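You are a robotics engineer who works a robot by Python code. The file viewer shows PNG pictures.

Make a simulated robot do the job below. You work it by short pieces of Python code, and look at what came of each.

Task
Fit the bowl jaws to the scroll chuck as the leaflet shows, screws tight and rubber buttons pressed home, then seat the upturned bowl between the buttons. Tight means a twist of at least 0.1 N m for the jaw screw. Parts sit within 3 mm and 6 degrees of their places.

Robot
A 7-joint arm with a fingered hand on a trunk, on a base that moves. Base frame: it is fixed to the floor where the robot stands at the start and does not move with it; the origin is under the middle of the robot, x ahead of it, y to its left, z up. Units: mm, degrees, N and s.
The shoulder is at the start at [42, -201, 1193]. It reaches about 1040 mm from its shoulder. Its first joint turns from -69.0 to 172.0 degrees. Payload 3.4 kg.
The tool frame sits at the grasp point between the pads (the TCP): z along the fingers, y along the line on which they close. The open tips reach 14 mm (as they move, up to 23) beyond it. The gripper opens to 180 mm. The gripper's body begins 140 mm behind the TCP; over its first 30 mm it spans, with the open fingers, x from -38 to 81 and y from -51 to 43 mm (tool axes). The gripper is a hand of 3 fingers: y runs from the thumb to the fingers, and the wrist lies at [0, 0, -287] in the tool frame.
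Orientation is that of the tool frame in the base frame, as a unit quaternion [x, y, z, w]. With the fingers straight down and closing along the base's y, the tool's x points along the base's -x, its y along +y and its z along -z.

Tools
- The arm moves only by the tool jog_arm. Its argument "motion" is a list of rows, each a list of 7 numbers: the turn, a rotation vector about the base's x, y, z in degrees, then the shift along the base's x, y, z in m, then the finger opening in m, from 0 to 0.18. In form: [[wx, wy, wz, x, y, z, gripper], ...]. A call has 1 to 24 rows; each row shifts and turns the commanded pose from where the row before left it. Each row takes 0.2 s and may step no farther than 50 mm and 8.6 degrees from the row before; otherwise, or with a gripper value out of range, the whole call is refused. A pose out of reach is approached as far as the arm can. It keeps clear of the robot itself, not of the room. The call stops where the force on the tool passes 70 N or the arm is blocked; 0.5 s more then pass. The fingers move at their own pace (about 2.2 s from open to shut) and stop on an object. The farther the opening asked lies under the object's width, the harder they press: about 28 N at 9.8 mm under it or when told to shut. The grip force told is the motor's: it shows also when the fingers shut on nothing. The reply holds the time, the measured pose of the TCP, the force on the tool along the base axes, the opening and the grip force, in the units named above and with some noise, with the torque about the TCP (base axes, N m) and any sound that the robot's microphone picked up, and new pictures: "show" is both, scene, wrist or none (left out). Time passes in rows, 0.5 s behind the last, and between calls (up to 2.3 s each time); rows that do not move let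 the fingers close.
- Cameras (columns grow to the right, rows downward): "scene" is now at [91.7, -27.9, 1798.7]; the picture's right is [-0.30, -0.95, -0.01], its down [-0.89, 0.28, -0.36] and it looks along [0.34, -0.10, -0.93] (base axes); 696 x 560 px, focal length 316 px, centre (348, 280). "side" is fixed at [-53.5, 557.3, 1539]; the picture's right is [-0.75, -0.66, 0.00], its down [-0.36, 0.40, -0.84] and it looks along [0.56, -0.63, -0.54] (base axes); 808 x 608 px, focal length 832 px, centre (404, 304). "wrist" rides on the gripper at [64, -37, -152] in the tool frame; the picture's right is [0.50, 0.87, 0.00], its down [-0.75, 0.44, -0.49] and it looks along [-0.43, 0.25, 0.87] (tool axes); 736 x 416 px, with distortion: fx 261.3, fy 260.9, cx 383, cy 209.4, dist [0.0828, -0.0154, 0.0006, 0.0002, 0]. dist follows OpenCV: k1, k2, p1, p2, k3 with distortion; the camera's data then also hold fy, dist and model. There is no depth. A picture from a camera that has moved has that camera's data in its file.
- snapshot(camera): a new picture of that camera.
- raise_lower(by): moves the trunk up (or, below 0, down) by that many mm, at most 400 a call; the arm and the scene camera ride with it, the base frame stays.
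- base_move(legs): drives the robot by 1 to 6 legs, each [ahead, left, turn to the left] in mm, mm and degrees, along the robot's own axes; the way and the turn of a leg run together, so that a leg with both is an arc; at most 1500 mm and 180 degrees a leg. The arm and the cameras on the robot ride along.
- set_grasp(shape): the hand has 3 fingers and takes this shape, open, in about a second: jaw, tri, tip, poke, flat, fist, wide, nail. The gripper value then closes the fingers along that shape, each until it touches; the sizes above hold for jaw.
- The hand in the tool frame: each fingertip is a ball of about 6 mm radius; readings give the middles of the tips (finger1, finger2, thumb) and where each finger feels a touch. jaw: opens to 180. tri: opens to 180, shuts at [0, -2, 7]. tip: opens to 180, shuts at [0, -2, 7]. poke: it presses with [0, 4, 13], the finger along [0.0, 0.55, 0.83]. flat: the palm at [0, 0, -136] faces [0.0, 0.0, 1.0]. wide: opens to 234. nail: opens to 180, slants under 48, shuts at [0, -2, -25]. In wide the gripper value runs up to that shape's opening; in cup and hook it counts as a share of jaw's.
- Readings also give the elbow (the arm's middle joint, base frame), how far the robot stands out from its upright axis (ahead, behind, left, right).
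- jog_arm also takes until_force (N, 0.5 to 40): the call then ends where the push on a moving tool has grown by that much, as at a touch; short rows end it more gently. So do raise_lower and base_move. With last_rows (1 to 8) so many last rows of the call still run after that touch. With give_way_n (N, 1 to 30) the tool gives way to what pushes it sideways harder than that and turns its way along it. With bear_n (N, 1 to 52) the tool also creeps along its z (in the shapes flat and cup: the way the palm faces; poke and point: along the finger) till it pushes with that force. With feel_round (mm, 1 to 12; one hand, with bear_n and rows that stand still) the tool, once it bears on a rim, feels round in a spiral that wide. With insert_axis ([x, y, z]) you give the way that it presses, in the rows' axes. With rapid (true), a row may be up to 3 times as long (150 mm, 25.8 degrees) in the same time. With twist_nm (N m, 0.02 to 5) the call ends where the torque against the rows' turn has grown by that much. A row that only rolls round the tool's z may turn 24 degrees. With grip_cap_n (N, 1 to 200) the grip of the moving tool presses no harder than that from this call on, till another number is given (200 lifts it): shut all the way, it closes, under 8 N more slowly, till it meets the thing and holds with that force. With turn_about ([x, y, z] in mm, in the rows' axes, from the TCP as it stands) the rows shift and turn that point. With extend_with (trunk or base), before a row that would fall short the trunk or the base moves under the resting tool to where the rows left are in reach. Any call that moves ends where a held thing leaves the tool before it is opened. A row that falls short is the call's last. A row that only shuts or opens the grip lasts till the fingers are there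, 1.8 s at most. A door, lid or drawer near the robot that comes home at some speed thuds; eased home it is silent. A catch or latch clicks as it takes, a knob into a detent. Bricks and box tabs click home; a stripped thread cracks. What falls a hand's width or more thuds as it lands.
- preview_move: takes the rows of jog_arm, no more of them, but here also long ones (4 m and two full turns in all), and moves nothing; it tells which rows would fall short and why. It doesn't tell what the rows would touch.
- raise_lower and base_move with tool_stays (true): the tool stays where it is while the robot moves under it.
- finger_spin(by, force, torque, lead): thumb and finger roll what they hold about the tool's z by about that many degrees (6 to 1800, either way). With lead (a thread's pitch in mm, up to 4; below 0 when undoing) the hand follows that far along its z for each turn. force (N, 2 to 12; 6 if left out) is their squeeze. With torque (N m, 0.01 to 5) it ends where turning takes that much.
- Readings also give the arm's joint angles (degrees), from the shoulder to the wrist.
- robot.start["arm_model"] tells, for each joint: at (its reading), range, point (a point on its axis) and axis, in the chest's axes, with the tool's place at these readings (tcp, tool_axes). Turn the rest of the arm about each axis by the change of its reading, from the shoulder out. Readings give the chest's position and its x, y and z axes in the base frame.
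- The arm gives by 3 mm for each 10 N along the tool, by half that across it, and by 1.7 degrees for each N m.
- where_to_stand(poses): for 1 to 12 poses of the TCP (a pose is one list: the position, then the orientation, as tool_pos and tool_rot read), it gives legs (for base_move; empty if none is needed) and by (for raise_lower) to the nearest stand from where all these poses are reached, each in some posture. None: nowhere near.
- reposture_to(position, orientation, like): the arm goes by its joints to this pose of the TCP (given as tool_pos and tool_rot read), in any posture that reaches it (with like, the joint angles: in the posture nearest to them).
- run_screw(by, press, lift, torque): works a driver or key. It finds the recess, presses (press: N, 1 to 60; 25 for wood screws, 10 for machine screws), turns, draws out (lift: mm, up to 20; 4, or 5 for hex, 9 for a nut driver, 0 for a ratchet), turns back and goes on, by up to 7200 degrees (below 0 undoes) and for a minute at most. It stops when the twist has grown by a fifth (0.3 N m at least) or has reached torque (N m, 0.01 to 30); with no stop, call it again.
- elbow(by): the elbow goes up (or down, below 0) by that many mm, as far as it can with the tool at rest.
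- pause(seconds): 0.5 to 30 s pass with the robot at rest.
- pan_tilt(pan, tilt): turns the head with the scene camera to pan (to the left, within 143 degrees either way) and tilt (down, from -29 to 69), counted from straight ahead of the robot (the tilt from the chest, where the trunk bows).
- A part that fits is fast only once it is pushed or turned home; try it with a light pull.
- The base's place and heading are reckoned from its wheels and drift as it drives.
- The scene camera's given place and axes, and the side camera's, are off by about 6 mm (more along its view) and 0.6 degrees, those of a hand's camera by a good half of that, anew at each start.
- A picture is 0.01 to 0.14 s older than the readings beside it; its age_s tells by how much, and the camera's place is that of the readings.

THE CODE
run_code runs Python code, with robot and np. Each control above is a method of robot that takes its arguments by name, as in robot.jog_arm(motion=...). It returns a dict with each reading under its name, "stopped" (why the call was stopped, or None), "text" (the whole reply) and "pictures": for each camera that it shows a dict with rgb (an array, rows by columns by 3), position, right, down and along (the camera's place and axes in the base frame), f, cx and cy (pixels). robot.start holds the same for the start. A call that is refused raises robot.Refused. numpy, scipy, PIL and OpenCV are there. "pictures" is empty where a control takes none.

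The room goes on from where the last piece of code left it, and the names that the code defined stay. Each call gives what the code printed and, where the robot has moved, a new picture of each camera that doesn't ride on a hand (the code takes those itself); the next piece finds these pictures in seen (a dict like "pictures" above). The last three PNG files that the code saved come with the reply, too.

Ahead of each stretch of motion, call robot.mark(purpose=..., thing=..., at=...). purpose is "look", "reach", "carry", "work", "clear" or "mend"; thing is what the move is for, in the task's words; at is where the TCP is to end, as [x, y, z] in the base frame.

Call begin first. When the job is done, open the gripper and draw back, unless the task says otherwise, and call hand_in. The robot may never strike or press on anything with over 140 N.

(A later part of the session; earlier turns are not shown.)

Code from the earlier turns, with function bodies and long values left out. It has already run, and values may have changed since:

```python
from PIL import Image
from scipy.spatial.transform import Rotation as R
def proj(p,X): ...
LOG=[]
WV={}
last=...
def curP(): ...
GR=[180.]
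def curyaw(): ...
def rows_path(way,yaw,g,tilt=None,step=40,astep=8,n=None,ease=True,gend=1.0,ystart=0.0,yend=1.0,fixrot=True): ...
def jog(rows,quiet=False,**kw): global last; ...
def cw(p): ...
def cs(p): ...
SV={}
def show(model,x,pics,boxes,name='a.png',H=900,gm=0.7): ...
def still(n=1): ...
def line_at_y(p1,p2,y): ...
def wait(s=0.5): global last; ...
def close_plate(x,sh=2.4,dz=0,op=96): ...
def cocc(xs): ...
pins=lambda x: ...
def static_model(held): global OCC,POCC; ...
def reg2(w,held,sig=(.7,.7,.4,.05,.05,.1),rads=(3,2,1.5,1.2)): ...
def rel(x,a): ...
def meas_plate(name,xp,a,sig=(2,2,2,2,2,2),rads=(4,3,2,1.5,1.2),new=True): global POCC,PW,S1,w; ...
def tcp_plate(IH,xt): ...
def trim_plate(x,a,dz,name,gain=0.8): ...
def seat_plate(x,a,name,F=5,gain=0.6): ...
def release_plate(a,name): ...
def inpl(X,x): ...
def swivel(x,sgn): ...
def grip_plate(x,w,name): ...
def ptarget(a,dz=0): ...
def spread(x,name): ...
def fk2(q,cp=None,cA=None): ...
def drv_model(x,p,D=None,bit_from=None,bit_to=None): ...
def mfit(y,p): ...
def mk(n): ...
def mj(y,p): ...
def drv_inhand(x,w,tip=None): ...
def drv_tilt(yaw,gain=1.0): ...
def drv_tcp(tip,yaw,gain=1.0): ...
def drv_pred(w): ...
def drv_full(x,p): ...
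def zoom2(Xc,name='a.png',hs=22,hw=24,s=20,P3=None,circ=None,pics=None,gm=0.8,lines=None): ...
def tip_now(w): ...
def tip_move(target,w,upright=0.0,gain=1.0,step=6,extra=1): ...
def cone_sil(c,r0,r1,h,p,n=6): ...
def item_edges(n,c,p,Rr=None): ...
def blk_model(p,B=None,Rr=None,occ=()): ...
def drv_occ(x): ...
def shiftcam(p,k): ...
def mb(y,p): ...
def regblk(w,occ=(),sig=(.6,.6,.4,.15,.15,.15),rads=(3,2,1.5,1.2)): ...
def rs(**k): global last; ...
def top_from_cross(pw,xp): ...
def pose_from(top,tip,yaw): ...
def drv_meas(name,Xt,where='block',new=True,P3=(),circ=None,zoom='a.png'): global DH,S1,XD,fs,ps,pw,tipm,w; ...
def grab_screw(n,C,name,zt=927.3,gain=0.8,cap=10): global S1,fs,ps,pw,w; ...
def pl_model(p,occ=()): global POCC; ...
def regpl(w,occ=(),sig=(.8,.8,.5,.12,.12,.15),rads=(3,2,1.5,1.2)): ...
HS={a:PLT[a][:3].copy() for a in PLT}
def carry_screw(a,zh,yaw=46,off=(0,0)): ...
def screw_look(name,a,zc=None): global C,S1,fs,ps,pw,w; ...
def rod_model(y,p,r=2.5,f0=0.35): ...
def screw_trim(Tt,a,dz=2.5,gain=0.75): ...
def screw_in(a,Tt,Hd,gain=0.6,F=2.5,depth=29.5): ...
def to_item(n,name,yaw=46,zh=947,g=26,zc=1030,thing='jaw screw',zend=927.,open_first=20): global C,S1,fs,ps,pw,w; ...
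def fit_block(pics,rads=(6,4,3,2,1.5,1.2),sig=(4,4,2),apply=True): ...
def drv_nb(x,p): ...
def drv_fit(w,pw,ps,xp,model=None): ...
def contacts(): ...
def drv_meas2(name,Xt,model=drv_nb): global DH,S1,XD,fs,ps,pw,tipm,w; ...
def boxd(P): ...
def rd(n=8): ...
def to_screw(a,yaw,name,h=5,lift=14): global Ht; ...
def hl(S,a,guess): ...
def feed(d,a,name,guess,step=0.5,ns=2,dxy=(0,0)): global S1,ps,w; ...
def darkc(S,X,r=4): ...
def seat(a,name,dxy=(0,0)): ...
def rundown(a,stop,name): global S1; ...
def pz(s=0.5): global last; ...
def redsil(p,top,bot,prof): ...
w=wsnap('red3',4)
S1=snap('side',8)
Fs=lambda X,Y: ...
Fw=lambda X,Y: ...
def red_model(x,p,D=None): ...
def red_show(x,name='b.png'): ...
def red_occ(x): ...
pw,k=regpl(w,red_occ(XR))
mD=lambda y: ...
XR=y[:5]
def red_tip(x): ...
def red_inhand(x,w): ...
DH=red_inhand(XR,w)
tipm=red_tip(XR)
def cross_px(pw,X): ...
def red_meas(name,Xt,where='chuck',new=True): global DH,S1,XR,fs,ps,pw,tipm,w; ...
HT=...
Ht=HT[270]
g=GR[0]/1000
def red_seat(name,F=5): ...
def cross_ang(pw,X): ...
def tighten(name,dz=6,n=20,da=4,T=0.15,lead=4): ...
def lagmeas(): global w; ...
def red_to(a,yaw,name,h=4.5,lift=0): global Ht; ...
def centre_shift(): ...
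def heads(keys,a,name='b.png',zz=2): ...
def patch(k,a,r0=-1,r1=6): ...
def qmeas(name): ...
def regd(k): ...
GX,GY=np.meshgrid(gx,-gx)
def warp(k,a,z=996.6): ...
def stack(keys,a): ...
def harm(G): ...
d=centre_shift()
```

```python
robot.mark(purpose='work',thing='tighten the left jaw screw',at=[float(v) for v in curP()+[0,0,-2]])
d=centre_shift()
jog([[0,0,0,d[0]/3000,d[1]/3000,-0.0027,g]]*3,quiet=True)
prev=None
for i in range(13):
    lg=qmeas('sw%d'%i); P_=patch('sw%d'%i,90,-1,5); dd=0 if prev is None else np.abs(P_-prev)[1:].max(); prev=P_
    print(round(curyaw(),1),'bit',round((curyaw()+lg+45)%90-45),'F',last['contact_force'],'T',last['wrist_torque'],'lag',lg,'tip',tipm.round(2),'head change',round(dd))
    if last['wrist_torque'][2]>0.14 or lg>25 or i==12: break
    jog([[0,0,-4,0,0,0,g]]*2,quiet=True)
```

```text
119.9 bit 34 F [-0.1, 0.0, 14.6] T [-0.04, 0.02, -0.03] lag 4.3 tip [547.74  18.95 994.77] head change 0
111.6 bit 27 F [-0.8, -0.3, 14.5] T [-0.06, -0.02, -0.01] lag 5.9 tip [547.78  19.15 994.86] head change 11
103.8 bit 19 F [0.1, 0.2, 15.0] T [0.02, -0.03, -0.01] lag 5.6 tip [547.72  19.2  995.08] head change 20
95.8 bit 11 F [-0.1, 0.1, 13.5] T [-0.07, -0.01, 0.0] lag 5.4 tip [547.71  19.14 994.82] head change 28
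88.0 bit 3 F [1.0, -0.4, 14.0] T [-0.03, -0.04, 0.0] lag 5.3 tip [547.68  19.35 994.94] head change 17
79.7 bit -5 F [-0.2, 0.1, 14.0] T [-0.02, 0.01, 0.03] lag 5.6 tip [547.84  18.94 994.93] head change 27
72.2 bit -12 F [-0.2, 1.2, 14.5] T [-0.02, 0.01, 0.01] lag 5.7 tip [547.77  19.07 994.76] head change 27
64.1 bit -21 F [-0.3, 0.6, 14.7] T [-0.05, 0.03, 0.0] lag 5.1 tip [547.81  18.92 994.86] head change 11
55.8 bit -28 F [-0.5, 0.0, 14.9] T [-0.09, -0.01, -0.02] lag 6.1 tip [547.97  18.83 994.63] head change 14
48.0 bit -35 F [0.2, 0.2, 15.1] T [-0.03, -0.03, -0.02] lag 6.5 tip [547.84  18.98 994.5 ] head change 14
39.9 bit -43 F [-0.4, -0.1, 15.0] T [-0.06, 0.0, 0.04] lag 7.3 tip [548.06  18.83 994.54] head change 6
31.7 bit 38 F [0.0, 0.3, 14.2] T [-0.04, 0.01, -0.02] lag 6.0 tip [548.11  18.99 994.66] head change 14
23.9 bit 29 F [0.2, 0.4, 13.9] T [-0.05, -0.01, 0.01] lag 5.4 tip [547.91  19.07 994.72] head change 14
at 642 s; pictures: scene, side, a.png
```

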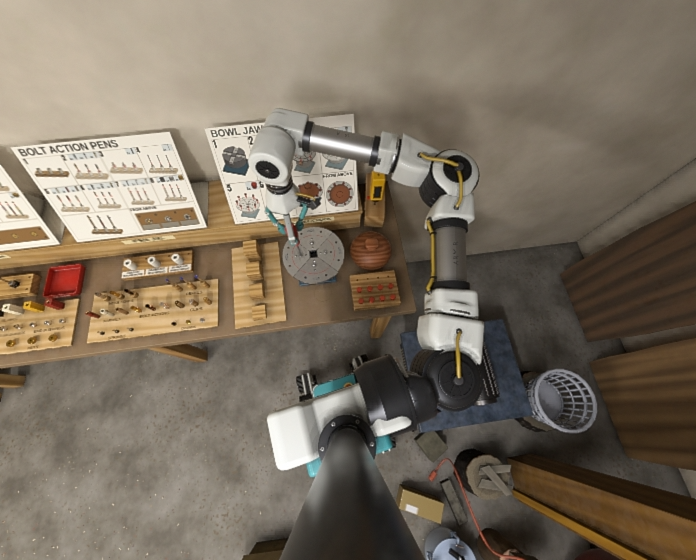

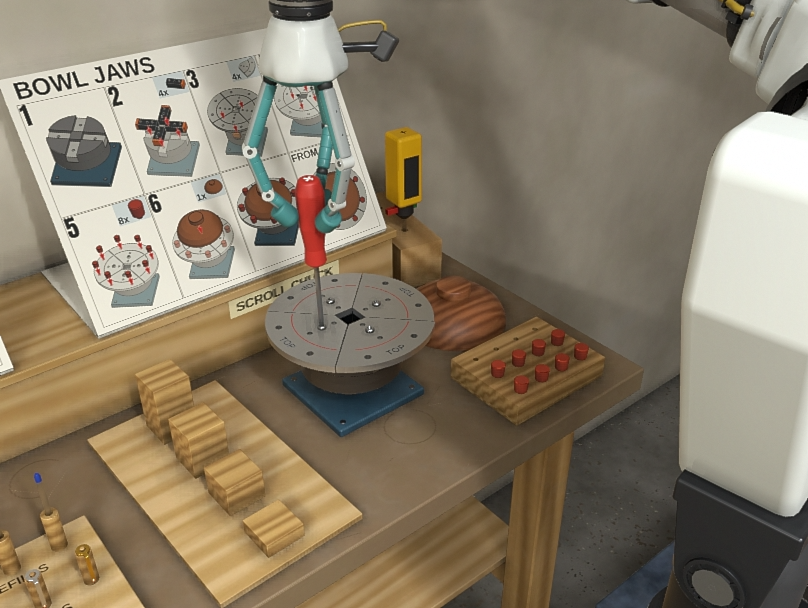

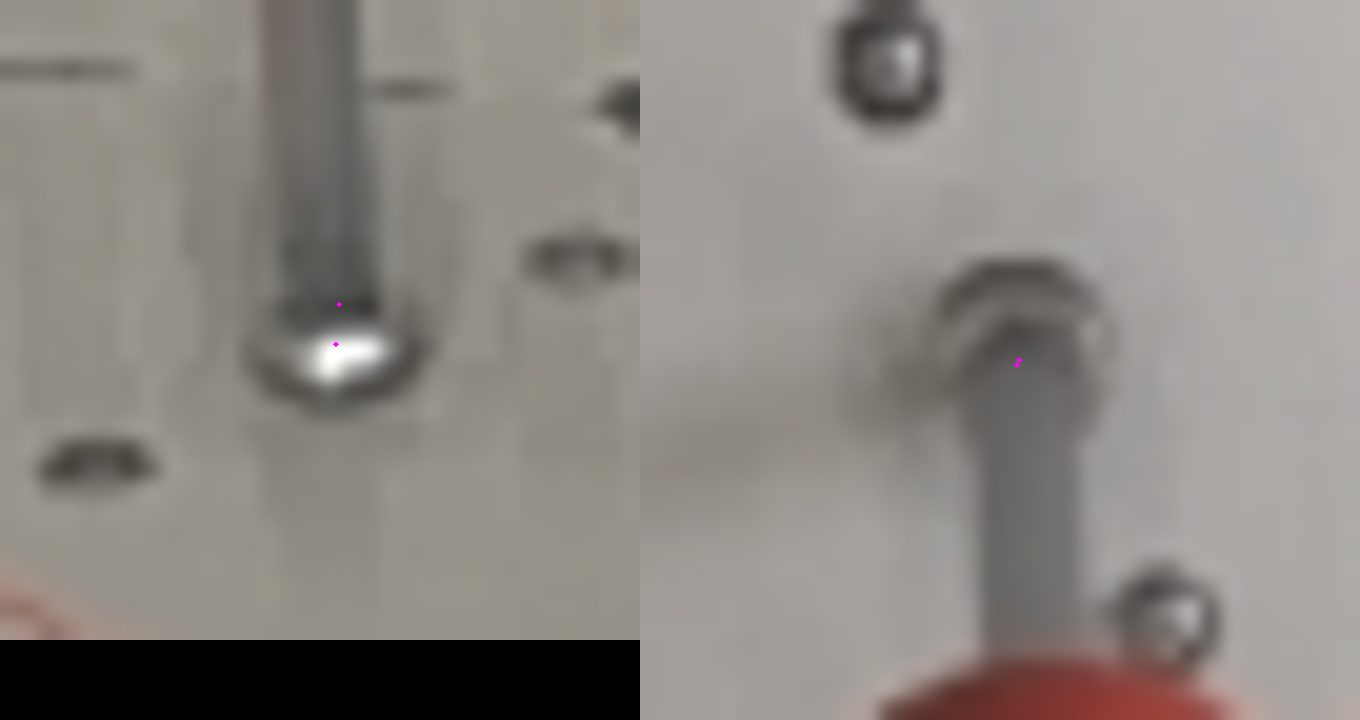

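```python
A=np.array([patch(k,90,-2,6) for k in ['r90c']+['sw%d'%i for i in range(13)]])
print(A.mean(0).round(0).astype(int)); print(A.std(0).round(0).astype(int))
for r in range(2,7):
    for c in range(2,11):
        if A[:,r,c].std()>4.5: print((r,c),A[:,r,c].round(0).astype(int))
im=Image.new('RGB',(7*260,2*360))
for i,k in enumerate(['r90c']+['sw%d'%i for i in range(13)]):
    S=SV[k]; p=cs(S); uv=proj(p,np.array(HS[90])+[0,0,2]); u0,v0=int(round(uv[0])),int(round(uv[1]))
    a=S['rgb'][v0-11:v0+7,u0-7:u0+6]
    im.paste(Image.fromarray(a).resize((260,360),Image.NEAREST),(260*(i%7),360*(i//7)))
im.save('b.png')
St=stack(['r90a','r90b','r90c']+['sw%d'%i for i in range(13)],180); print('180 cross',len(St),harm(St.mean(0)),[harm(G)[0] for G in St])
Image.fromarray((np.clip((St.mean(0)-0.3)/0.75,0,1)*255).astype(np.uint8)).resize((497,497),Image.BICUBIC).save('c.png')
```

```text
[[109 109 102  77  63  66  61  57  99  99 109 109]
 [112 115  92  61  55  52  48  47  94  86 100 111]
 [113 104  95  80  76  99 112 106  91  79  95 113]
 [114  89  92 103 143 247 255 233 118  61  86 117]
 [118  90  64  80 132 205 143 108  59  58 107 119]
 [122 110  75  57  63  82  54  49  58  93 122 123]
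 [121 118 115 102  83  78  80  95 114 118 128 122]
 [120 112 109 109 110 112 112 110 112 112 121 121]]
[[ 1  4  4  4  2  4  2  6  6  1  1  1]
 [ 2  9  6  4  6  3  4  8  8  1  1  4]
 [ 2  5  6  7  9  4  3  7  7  2  3  2]
 [ 3  3  4  4  3  2  0  7  3  2  2  3]
 [ 1  2  3  4 17 36 11  3  4  2  2  1]
 [ 3  2  2  3  4 14  5  4  3  2  1  1]
 [ 1  1  2  1  5  2  1  2  1  1  3  1]
 [ 1  1  1  1  1  2  2  1  1  0  1  0]]
(2, 2) [104 104  97  95  96 106  98  96  91  92  89  91  86  89]
(2, 3) [ 77  80  79  78  84  88 103  80  79  76  75  78  72  75]
(2, 4) [70 69 69 74 84 94 97 75 78 73 73 71 70 70]
(2, 7) [112 104 101  95 108 123 114 107 108 100 105  99  94 109]
(2, 8) [ 96  91  80  88  90 105  95  90  95  81  95  94  80  90]
(3, 7) [246 247 245 235 231 229 228 232 227 228 227 225 227 229]
(4, 4) [104 108 102 122 120 130 142 148 144 145 145 144 144 146]
(4, 5) [150 152 149 165 193 188 215 242 239 239 239 235 231 229]
(4, 6) [128 129 127 128 133 140 139 155 152 153 153 153 154 155]
(5, 5) [60 63 57 68 77 77 84 98 95 94 95 92 91 93]
(5, 6) [49 51 44 51 50 56 49 63 56 56 57 56 57 63]
(6, 4) [92 92 91 82 81 81 80 81 80 80 79 80 80 82]
180 cross 12 (np.float64(21.4), np.float64(0.009)) [np.float64(20.3), np.float64(24.6), np.float64(17.0), np.float64(29.0), np.float64(-21.6), np.float64(25.8), np.float64(7.4), np.float64(7.7), np.float64(-36.4), np.float64(13.0), np.float64(24.8), np.float64(25.3)]
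at 642 s; pictures: b.png, c.png
```

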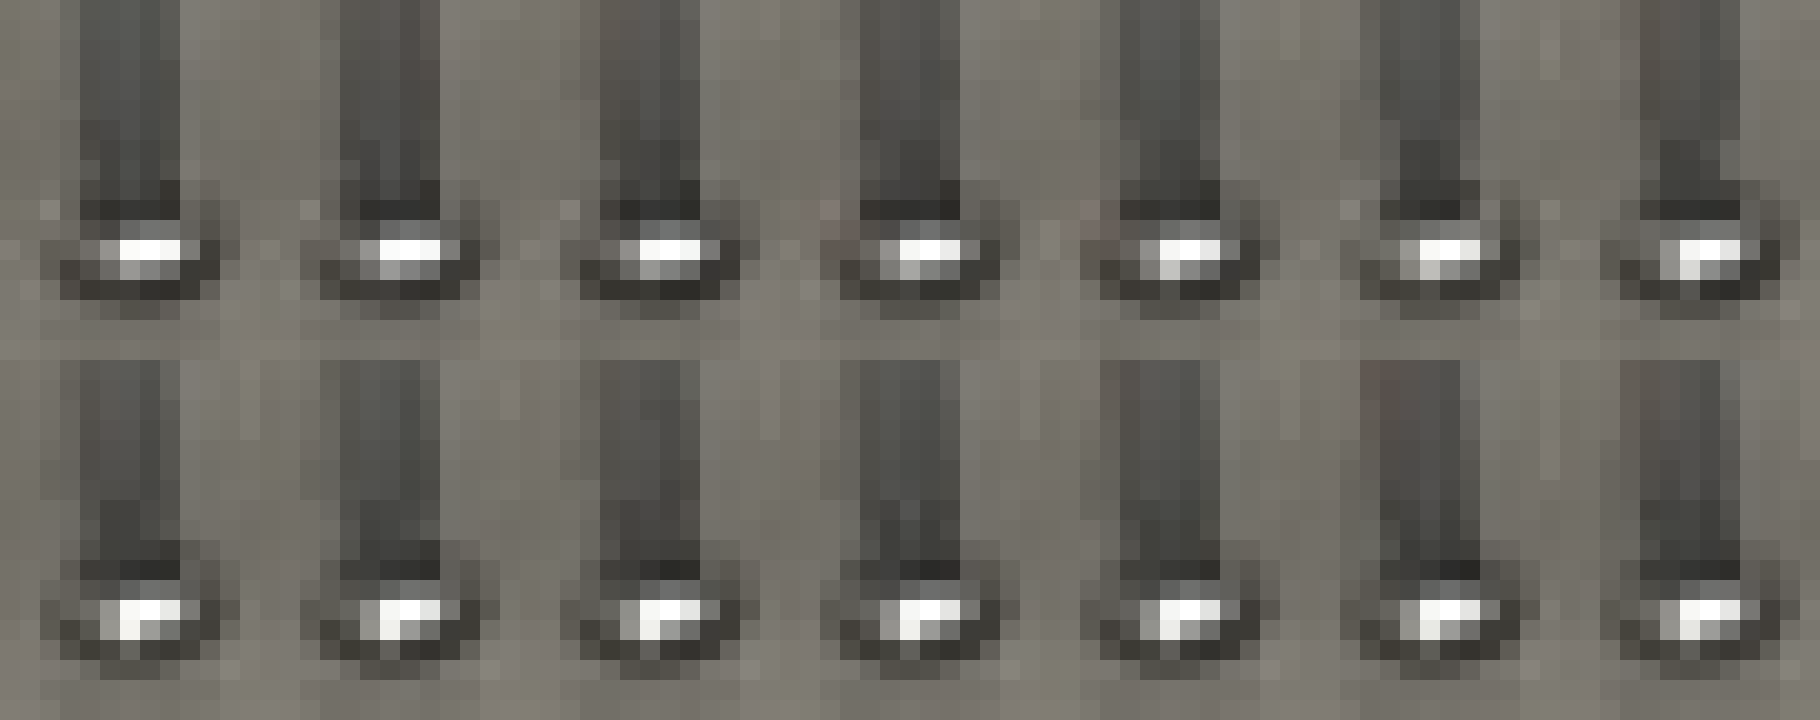

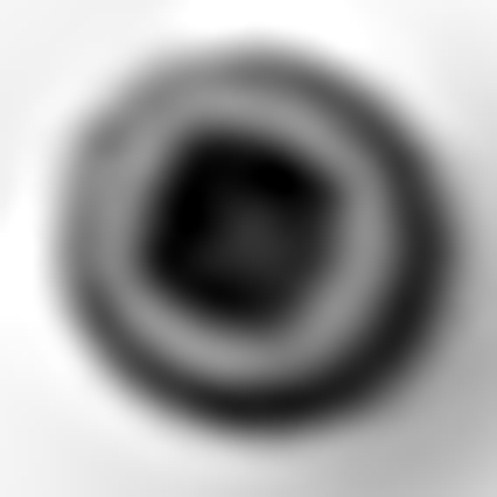

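```python
im=Image.new('RGB',(1800,1200))
for i,k in enumerate(('g21','g22','g23','g24','g25','g20')):
    p=WV[k]; X=p['tool_pos']+R.from_quat(p['tool_rot']).apply([0,0,4 if k!='g20' else 24]); uv=proj(cw(p),X); u0,v0=int(uv[0]),int(uv[1])
    a=p['rgb'][v0-12:v0+12,u0-12:u0+12].astype(float); a=np.clip(a/np.percentile(a,99),0,1)**0.8*255
    im.paste(Image.fromarray(a.astype(np.uint8)).resize((600,600),Image.LANCZOS),(600*(i%3),600*(i//3)))
im.save('a.png')
Image.fromarray(WV['h0']['rgb']).resize((1472,832),Image.LANCZOS).save('b.png')
Image.fromarray(WV['red1']['rgb']).resize((1472,832),Image.LANCZOS).save('c.png')
```

```text
at 642 s; pictures: a.png, b.png, c.png
```

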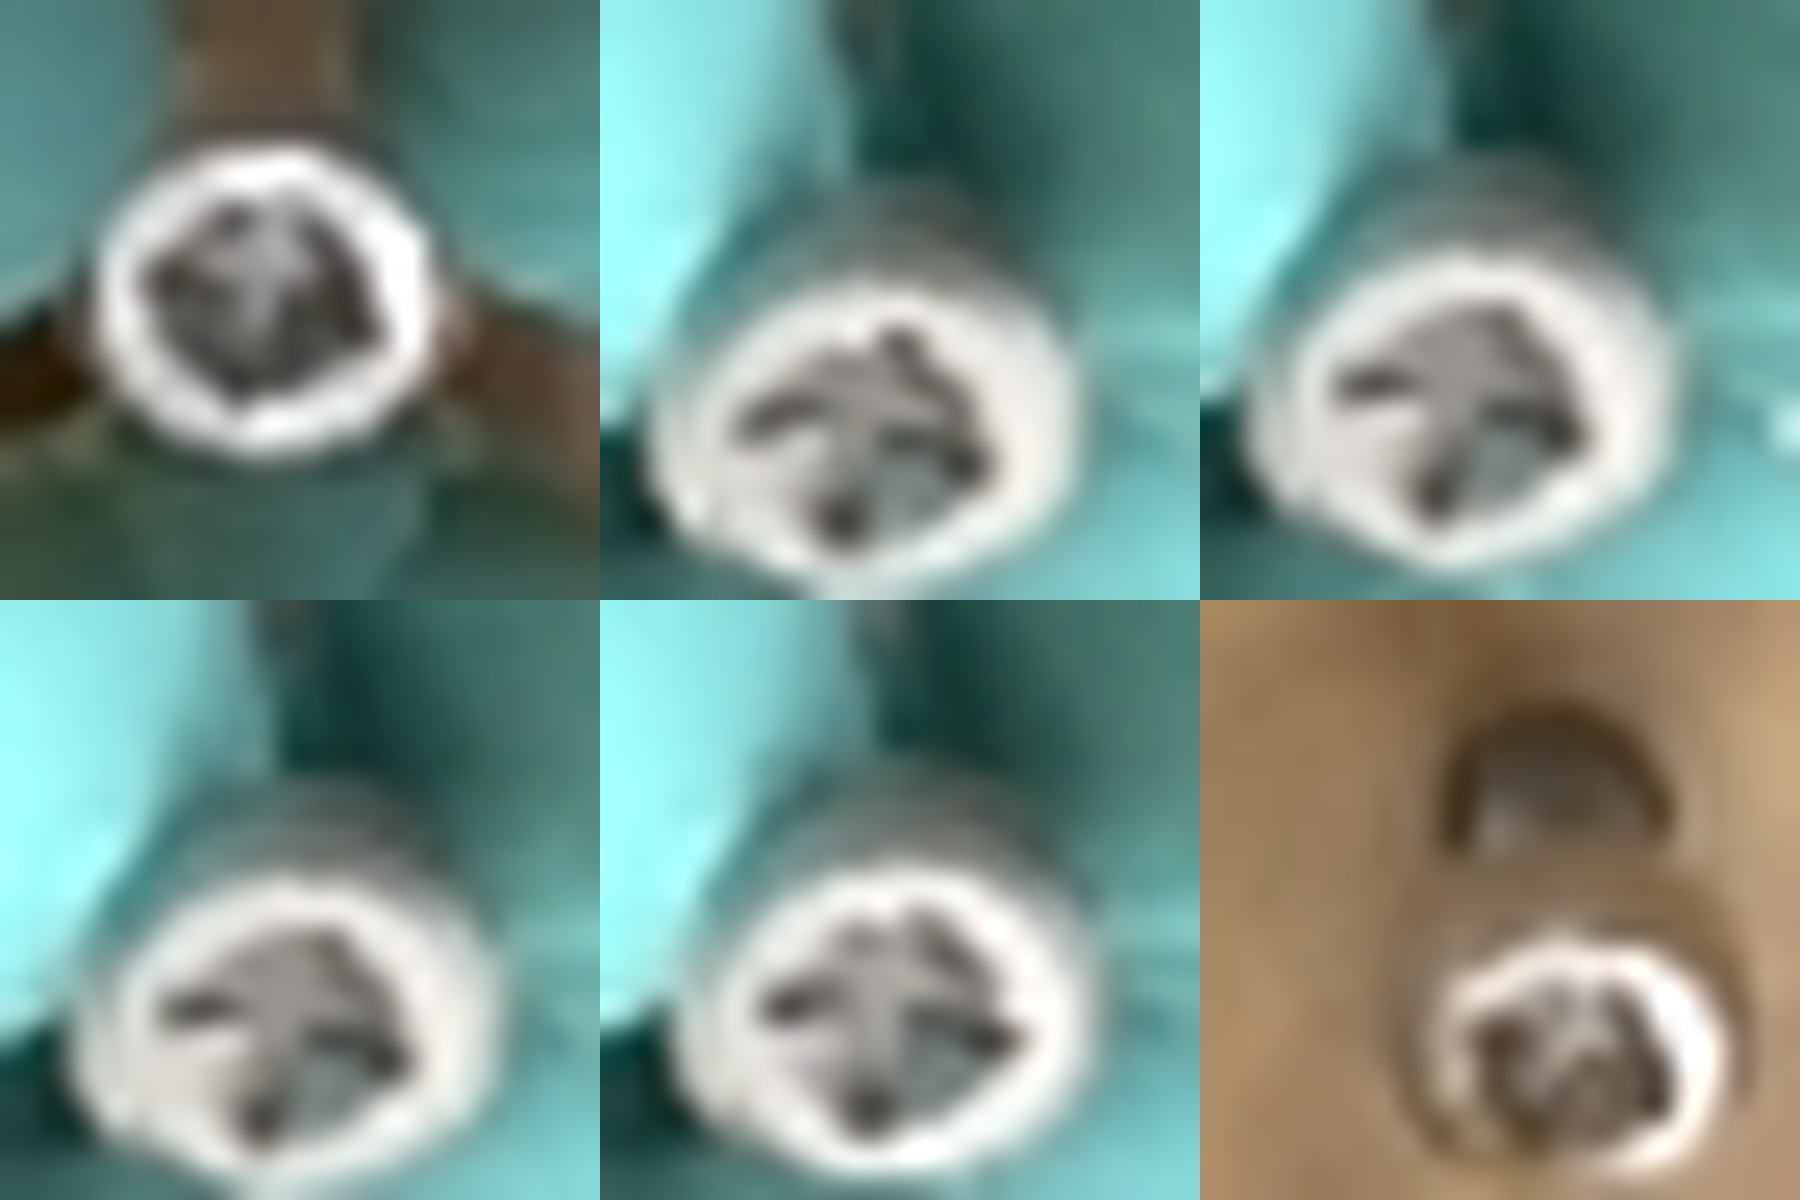

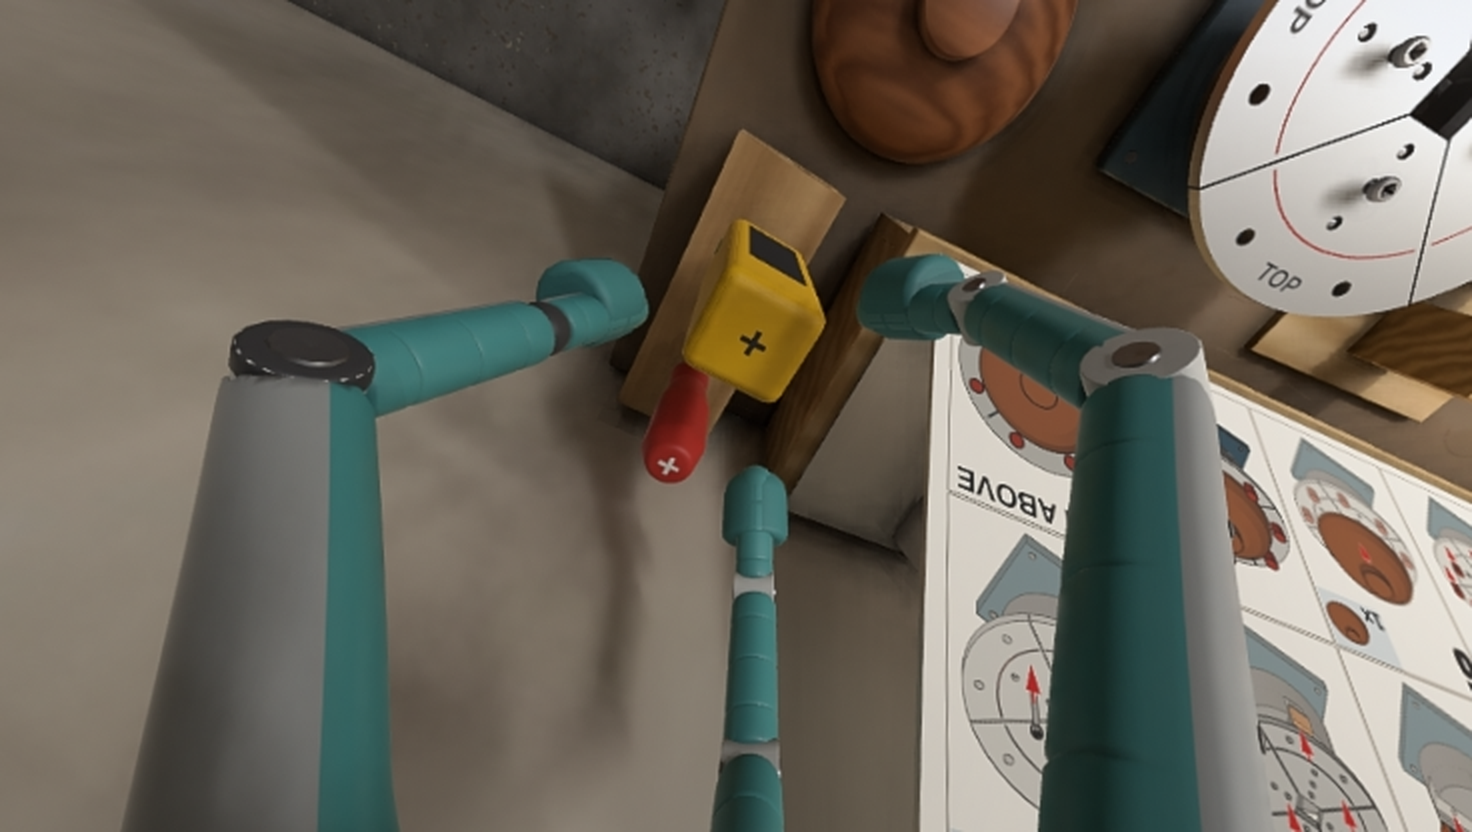

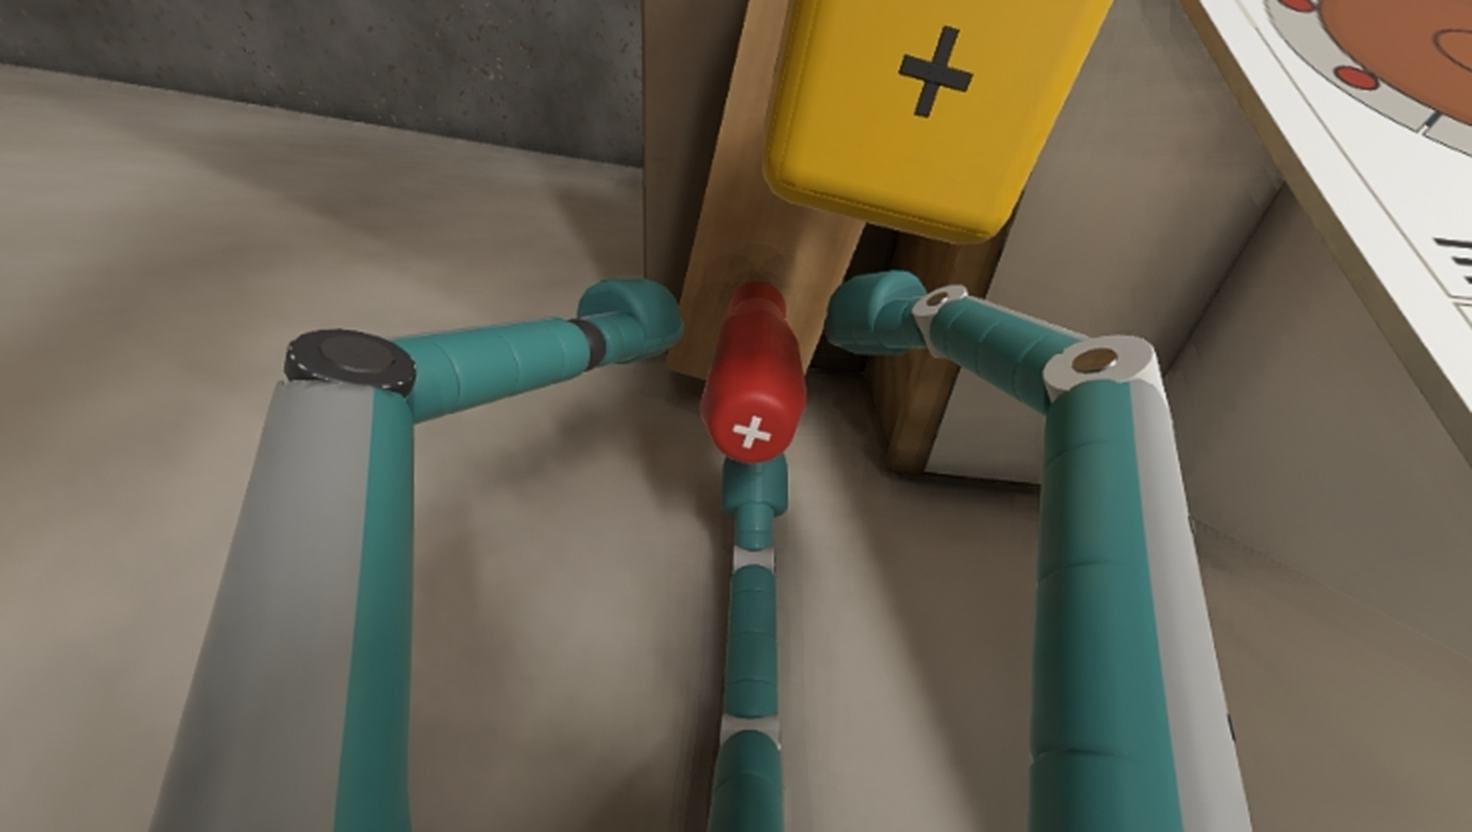

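```python
jog([[0,0,-5,0,0,0,g]]*7,quiet=True); lg=qmeas('sx0'); print('bit ends at',curyaw()+lg,last['wrist_torque'],tipm)
robot.mark(purpose='look',thing='cross of the left jaw screw, as the wrist turns back',at=[float(v) for v in curP()+[12,-14,22]])
jog([[0,0,0,0,0,0.005,g]]*3+[[0,0,0,0.004,-0.005,0.003,g]]+[[0,0,8,0.004,-0.005,0.002,g]]*2+[[0,0,22,0,0,0,g]]*2+still(1),quiet=True); qmeas('sx1')
jog([[0,0,20,0,0,0,g]]*2+still(1),quiet=True); qmeas('sx2')
jog([[0,0,20,0,0,0,g]]*2+still(1),quiet=True); qmeas('sx3')
im=Image.new('RGB',(4*400,400)); Gs=[]
for i,k in enumerate(('sx1','sx2','sx3')):
    G=warp(k,90).mean(2); G/=np.median(G[np.hypot(GX,GY)>6]); Gs.append(G); print(k,harm(G))
for i,G in enumerate(Gs+[np.mean(Gs,0)]): im.paste(Image.fromarray((np.clip((G-0.3)/0.75,0,1)*255).astype(np.uint8)).resize((400,400),Image.BICUBIC).convert('RGB'),(400*i,0))
im.save('b.png'); print(harm(np.mean(Gs,0)),curyaw())
```

```text
bit ends at -4.96002601254921 [-0.03, 0.0, -0.01] [547.61  19.06 994.29]
sx1 (np.float64(31.9), np.float64(0.001))
sx2 (np.float64(-38.8), np.float64(0.042))
sx3 (np.float64(2.9), np.float64(0.018))
(np.float64(-37.1), np.float64(0.008)) 128.658653305549
at 648 s; pictures: scene, side, a.png, b.png
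```

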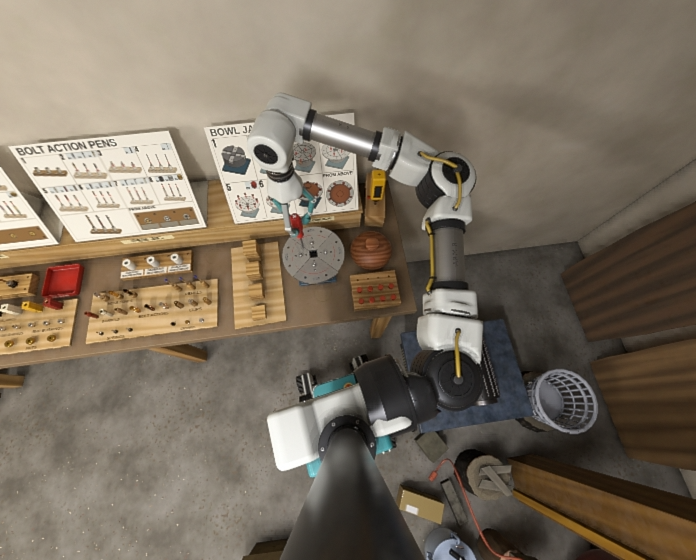

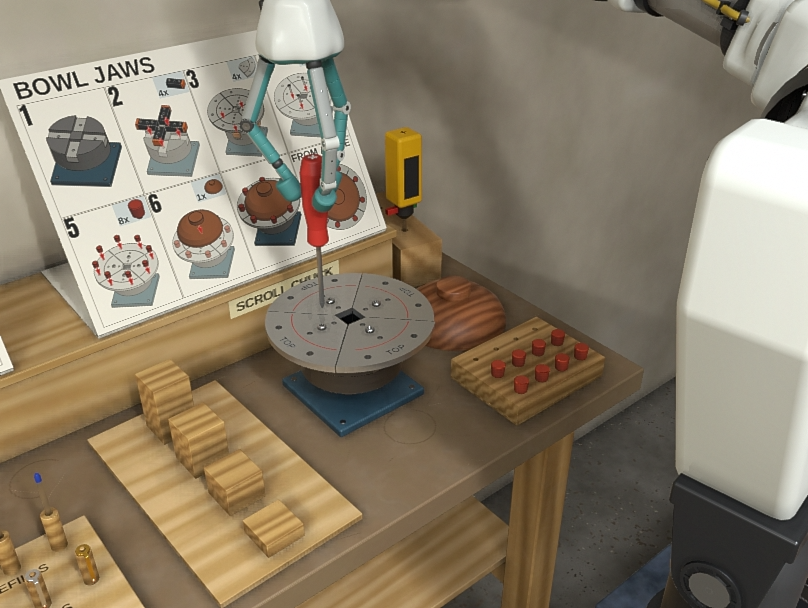

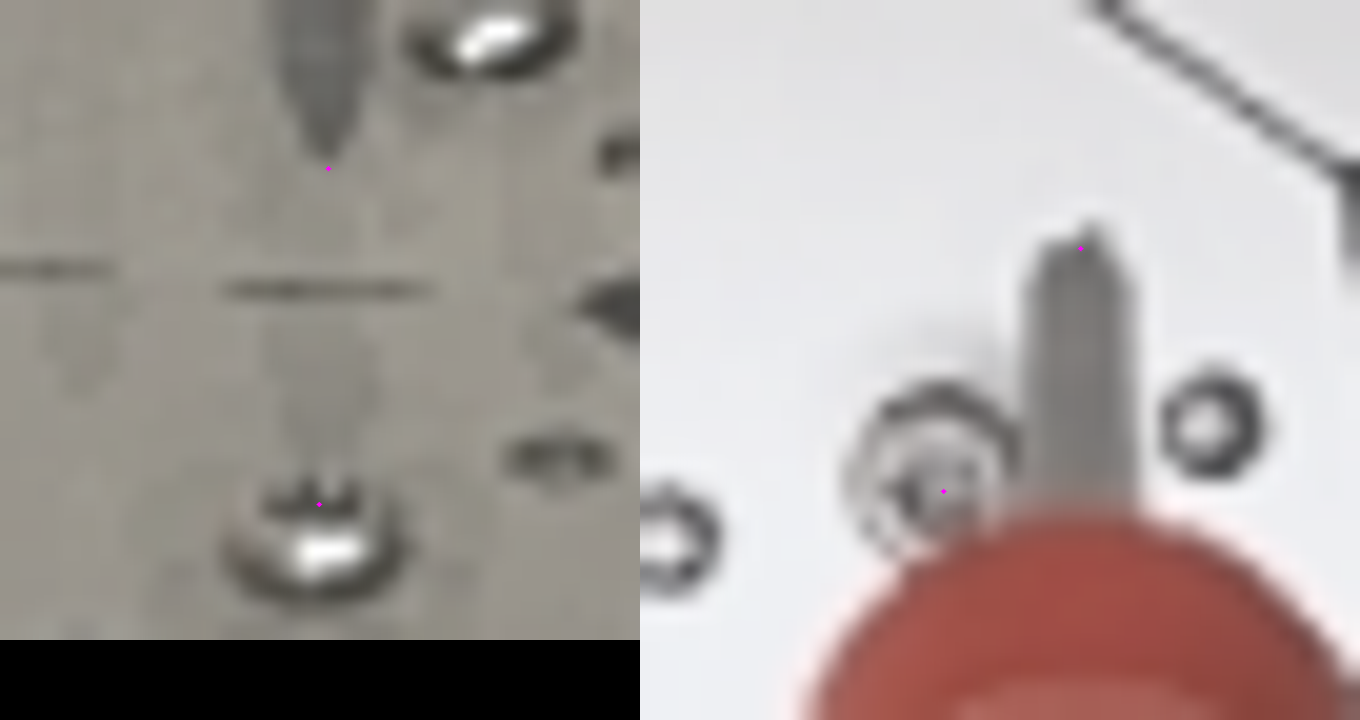

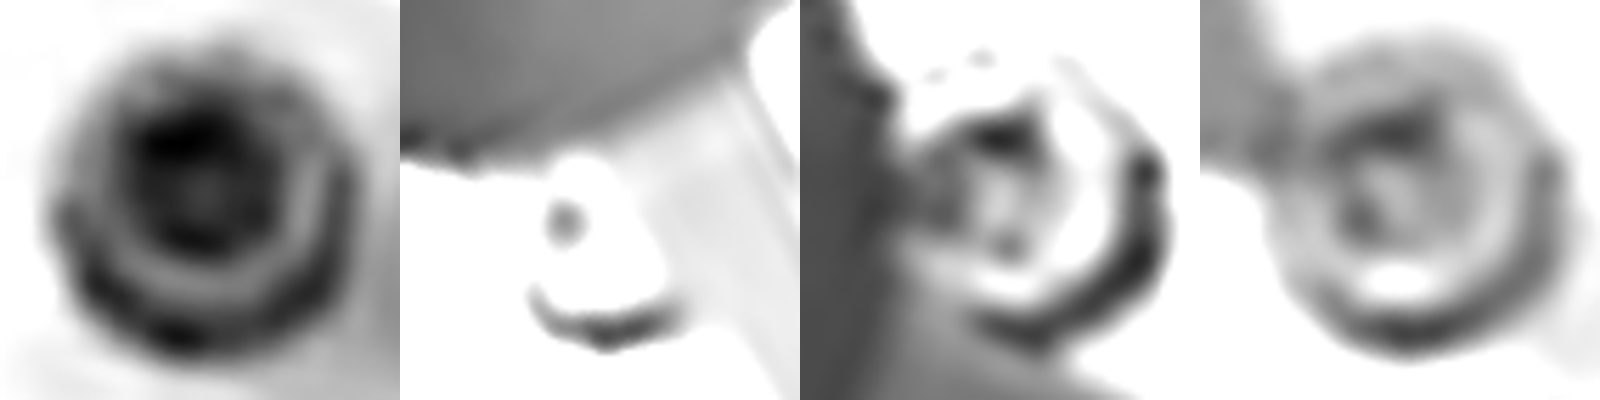

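```python
ksw=['r90a','r90b','r90c']+['sw%d'%i for i in range(13)]+['sx0','sx1','sx2','sx3']
im=Image.new('RGB',(4*450,900))
for i,a in enumerate((180,270,0)):
    St=stack(ksw,a); print(a,len(St),harm(St.mean(0)),[int(harm(G)[0]) for G in St])
    im.paste(Image.fromarray((np.clip((St.mean(0)-0.3)/0.75,0,1)*255).astype(np.uint8)).resize((450,450),Image.BICUBIC).convert('RGB'),(450*i,0))
for i,a in enumerate((180,270,0,90)):
    S=SV['sx3']; p=cs(S); uv=proj(p,np.array(HS[a])+[0,0,2]); u0,v0=int(round(uv[0])),int(round(uv[1]))
    im.paste(Image.fromarray(S['rgb'][v0-8:v0+7,u0-8:u0+7]).resize((450,450),Image.NEAREST),(450*i,450))
im.save('b.png')
big=sorted(LOG,key=lambda l:-abs(l['wrist_torque'][2]))[:8]
for l in big: print(l['clock'],l['contact_force'],l['wrist_torque'])
print(np.std([l['wrist_torque'][2] for l in LOG[:140]]))
```

```text
180 15 (np.float64(21.6), np.float64(0.01)) [20, 24, 17, 29, -21, 25, 7, 7, -36, 13, 24, 25, 24, 10, 19]
270 20 (np.float64(-39.7), np.float64(0.026)) [-37, -43, -37, -38, -40, -39, -42, -41, -38, -39, -39, -33, -39, -40, -41, -42, -39, -39, -38, -41]
0 20 (np.float64(-31.4), np.float64(0.014)) [-27, -29, -35, -28, -24, -29, -27, -30, -27, -20, -28, -34, -15, -35, -39, -38, -26, 43, -27, -33]
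611.0 [0.1, 0.0, 25.9] [0.02, 0.03, -0.08]
503.2 [-0.4, 0.6, 2.0] [0.01, 0.02, 0.07]
83.2 [1.8, 1.5, -0.2] [0.03, -0.07, 0.06]
46.4 [0.8, -0.3, 0.5] [-0.01, 0.01, -0.05]
141.8 [0.1, -1.1, 3.1] [0.01, 0.04, 0.05]
153.3 [-0.1, 0.2, 0.0] [0.01, -0.02, -0.05]
438.6 [0.2, -0.6, 1.8] [-0.02, 0.03, 0.05]
548.3 [-0.3, -0.1, 10.3] [-0.04, 0.01, 0.05]
0.019743766776646555
at 648 s; pictures: b.png
```

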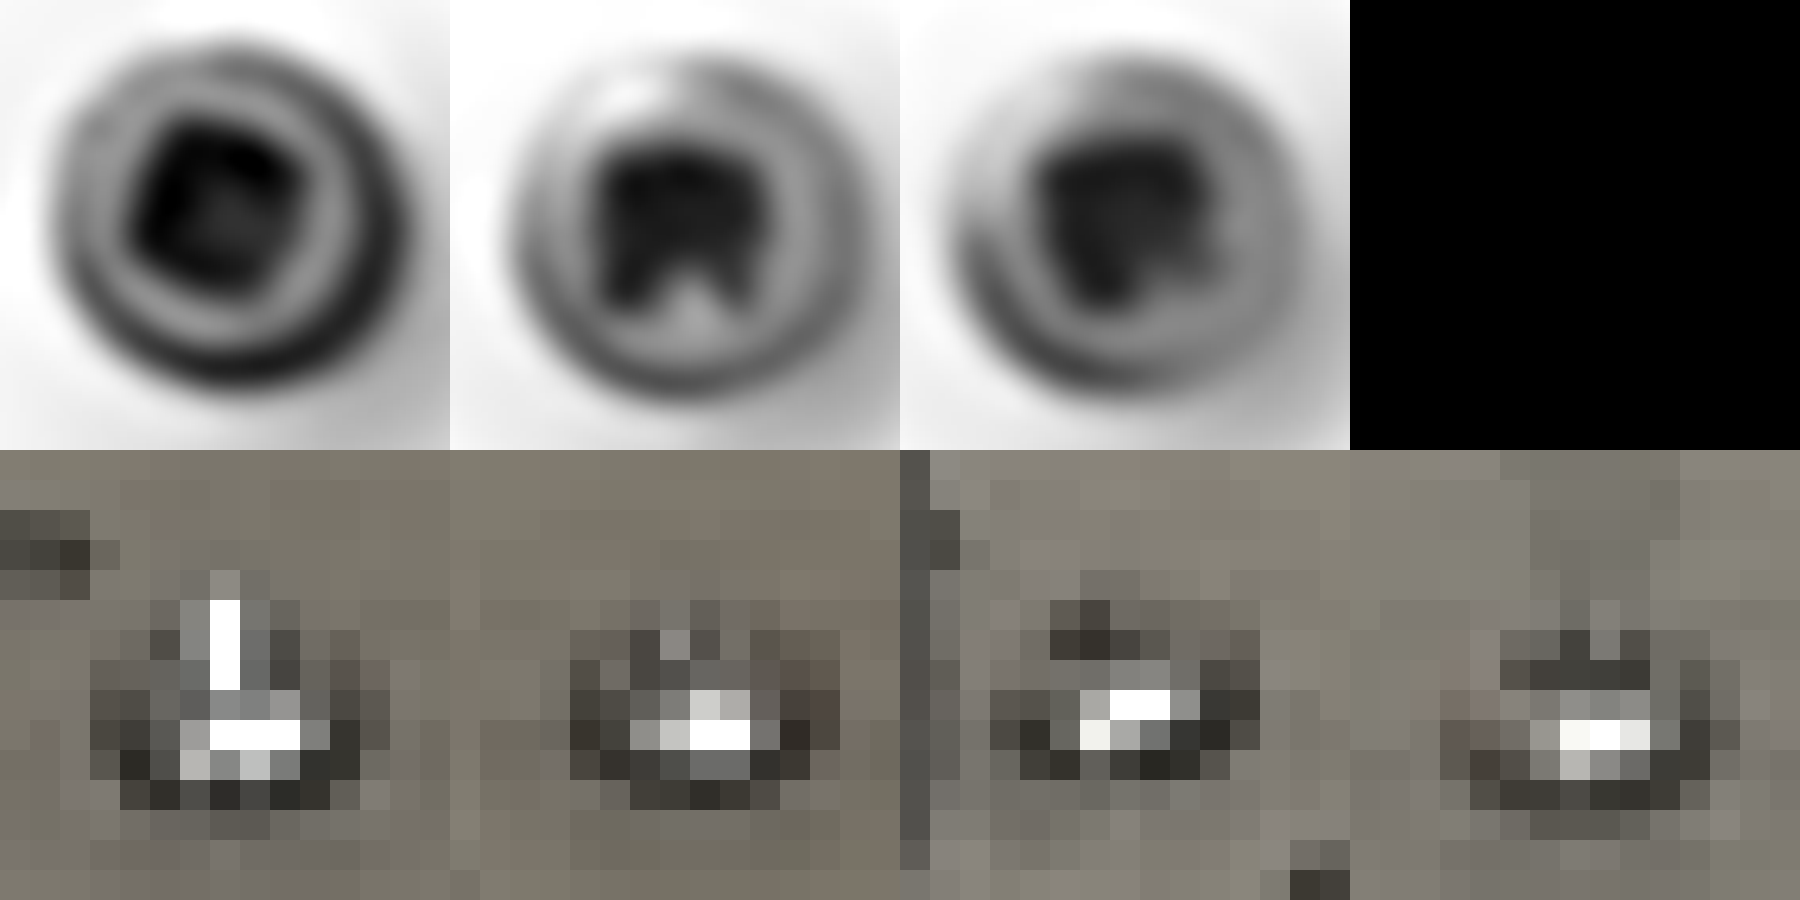

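```python
DH['tip']=np.array([3.0,-1.5,156.]); DH['top']=np.array([1.3,1.0,-34.3]); DH['ax']=(DH['tip']-DH['top'])/np.linalg.norm(DH['tip']-DH['top'])
print(XR,tipm)
Ht=HT[0]; Tg,Tl=drv_tcp(Ht+[0,0,5],143)
robot.mark(purpose='carry',thing='hand driver to the far jaw screw',at=[float(v) for v in Tg])
jog(rows_path([Tg+[-4,5,6],Tg],143,GR[0],tilt=Tl,step=10)+still(1),quiet=True); red_meas('r0a',Ht)
robot.mark(purpose='reach',thing='recess of the far jaw screw',at=[float(v) for v in curP()+(Ht+[0,0,-3]-tipm)])
if np.linalg.norm((tipm-Ht)[:2])>1.2 or np.abs(XR[3:5]).max()>0.8:
    jog(tip_move(Ht+[0,0,3],w,upright=0.8,gain=0.9,step=2,extra=1),quiet=True); red_meas('r0b',Ht)
print('mark',cross_ang(pw,XR[:3]))
if np.linalg.norm((tipm-Ht)[:2])<2.2: red_seat('r0c',F=3.5)
```

```text
[ 559.66    5.51 1198.72   -0.21   -0.25] [ 560.49    4.81 1008.42]
red [ 577.99  -29.23 1191.14    0.81   -0.62] score 97 in hand [  3.99  -3.61 155.56] [  0.95   1.58 -34.65] 
tip [ 580.04  -26.55 1000.87] tip-target [-0.36  0.55  3.47]
red [ 580.16  -27.78 1191.34    0.15   -0.17] score 97 in hand [  3.24  -3.65 156.19] [  0.56   1.55 -34.02] 
tip [ 580.73  -27.27 1001.04] tip-target [ 0.33 -0.17  3.64]
mark -31.964442592535523
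stopped in row 12: the force on the tool changed by as much as was asked; the commanded pose now lies on the row's line, as far along as the tool got [0.2, -0.3, 0.8] [578.5, -24.7, 1150.8]
red [ 580.09  -27.12 1185.17    0.03   -0.13] score 97 in hand [  4.84  -3.12 155.95] [  2.03   1.65 -34.27] 
tip [580.51 -27.04 994.87] tip-target [ 0.11  0.06 -2.53]
at 653 s; pictures: scene, side, a.png
```

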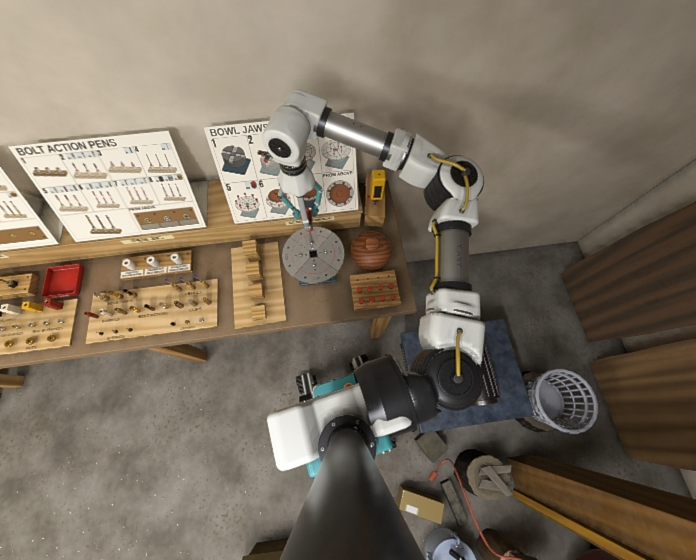

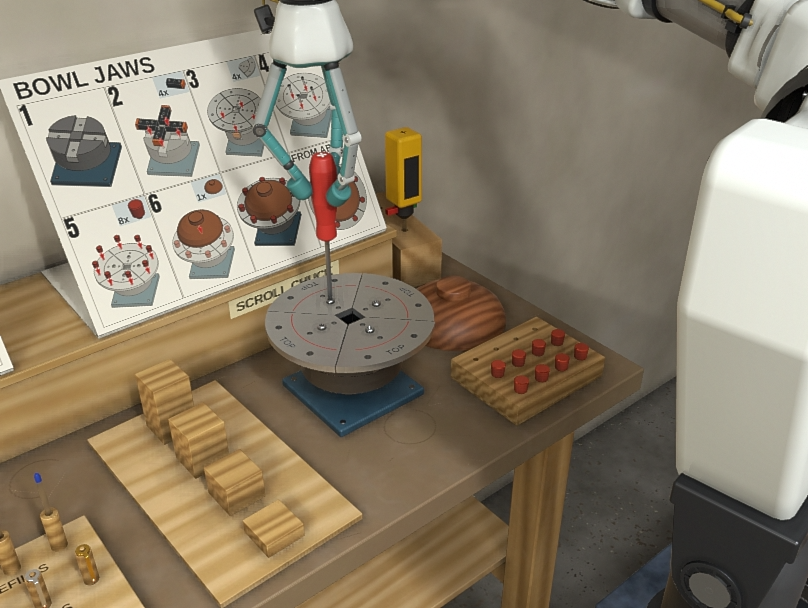

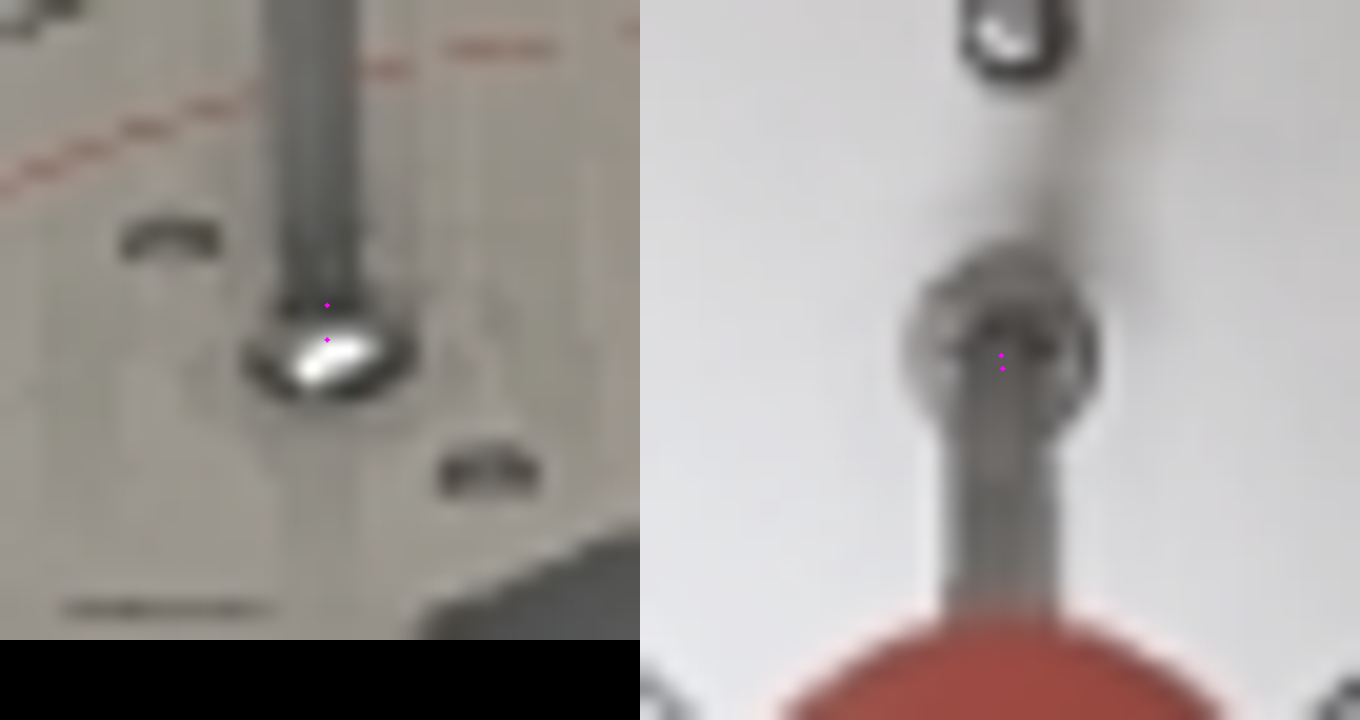

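```python
red_meas('r0c',Ht)
print(Ht, HT)
show if 0 else None
from PIL import Image
Image.fromarray(w['rgb']).resize((1472,832),Image.LANCZOS).save('b.png')
Image.fromarray(S1['rgb']).save('c.png')
```

```text
red [ 580.09  -27.12 1185.19    0.03   -0.12] score 97 in hand [  4.83  -3.12 155.94] [  2.03   1.65 -34.28] 
tip [580.5  -27.03 994.89] tip-target [ 0.1   0.07 -2.51]
[580.4 -27.1 997.4] {270: array([534.2, -59.5, 997.2]), 180: array([501.9, -14. , 997.4]), 90: array([547.8,  18.7, 997.4]), 0: array([580.4, -27.1, 997.4])}
at 653 s; pictures: a.png, b.png, c.png
```

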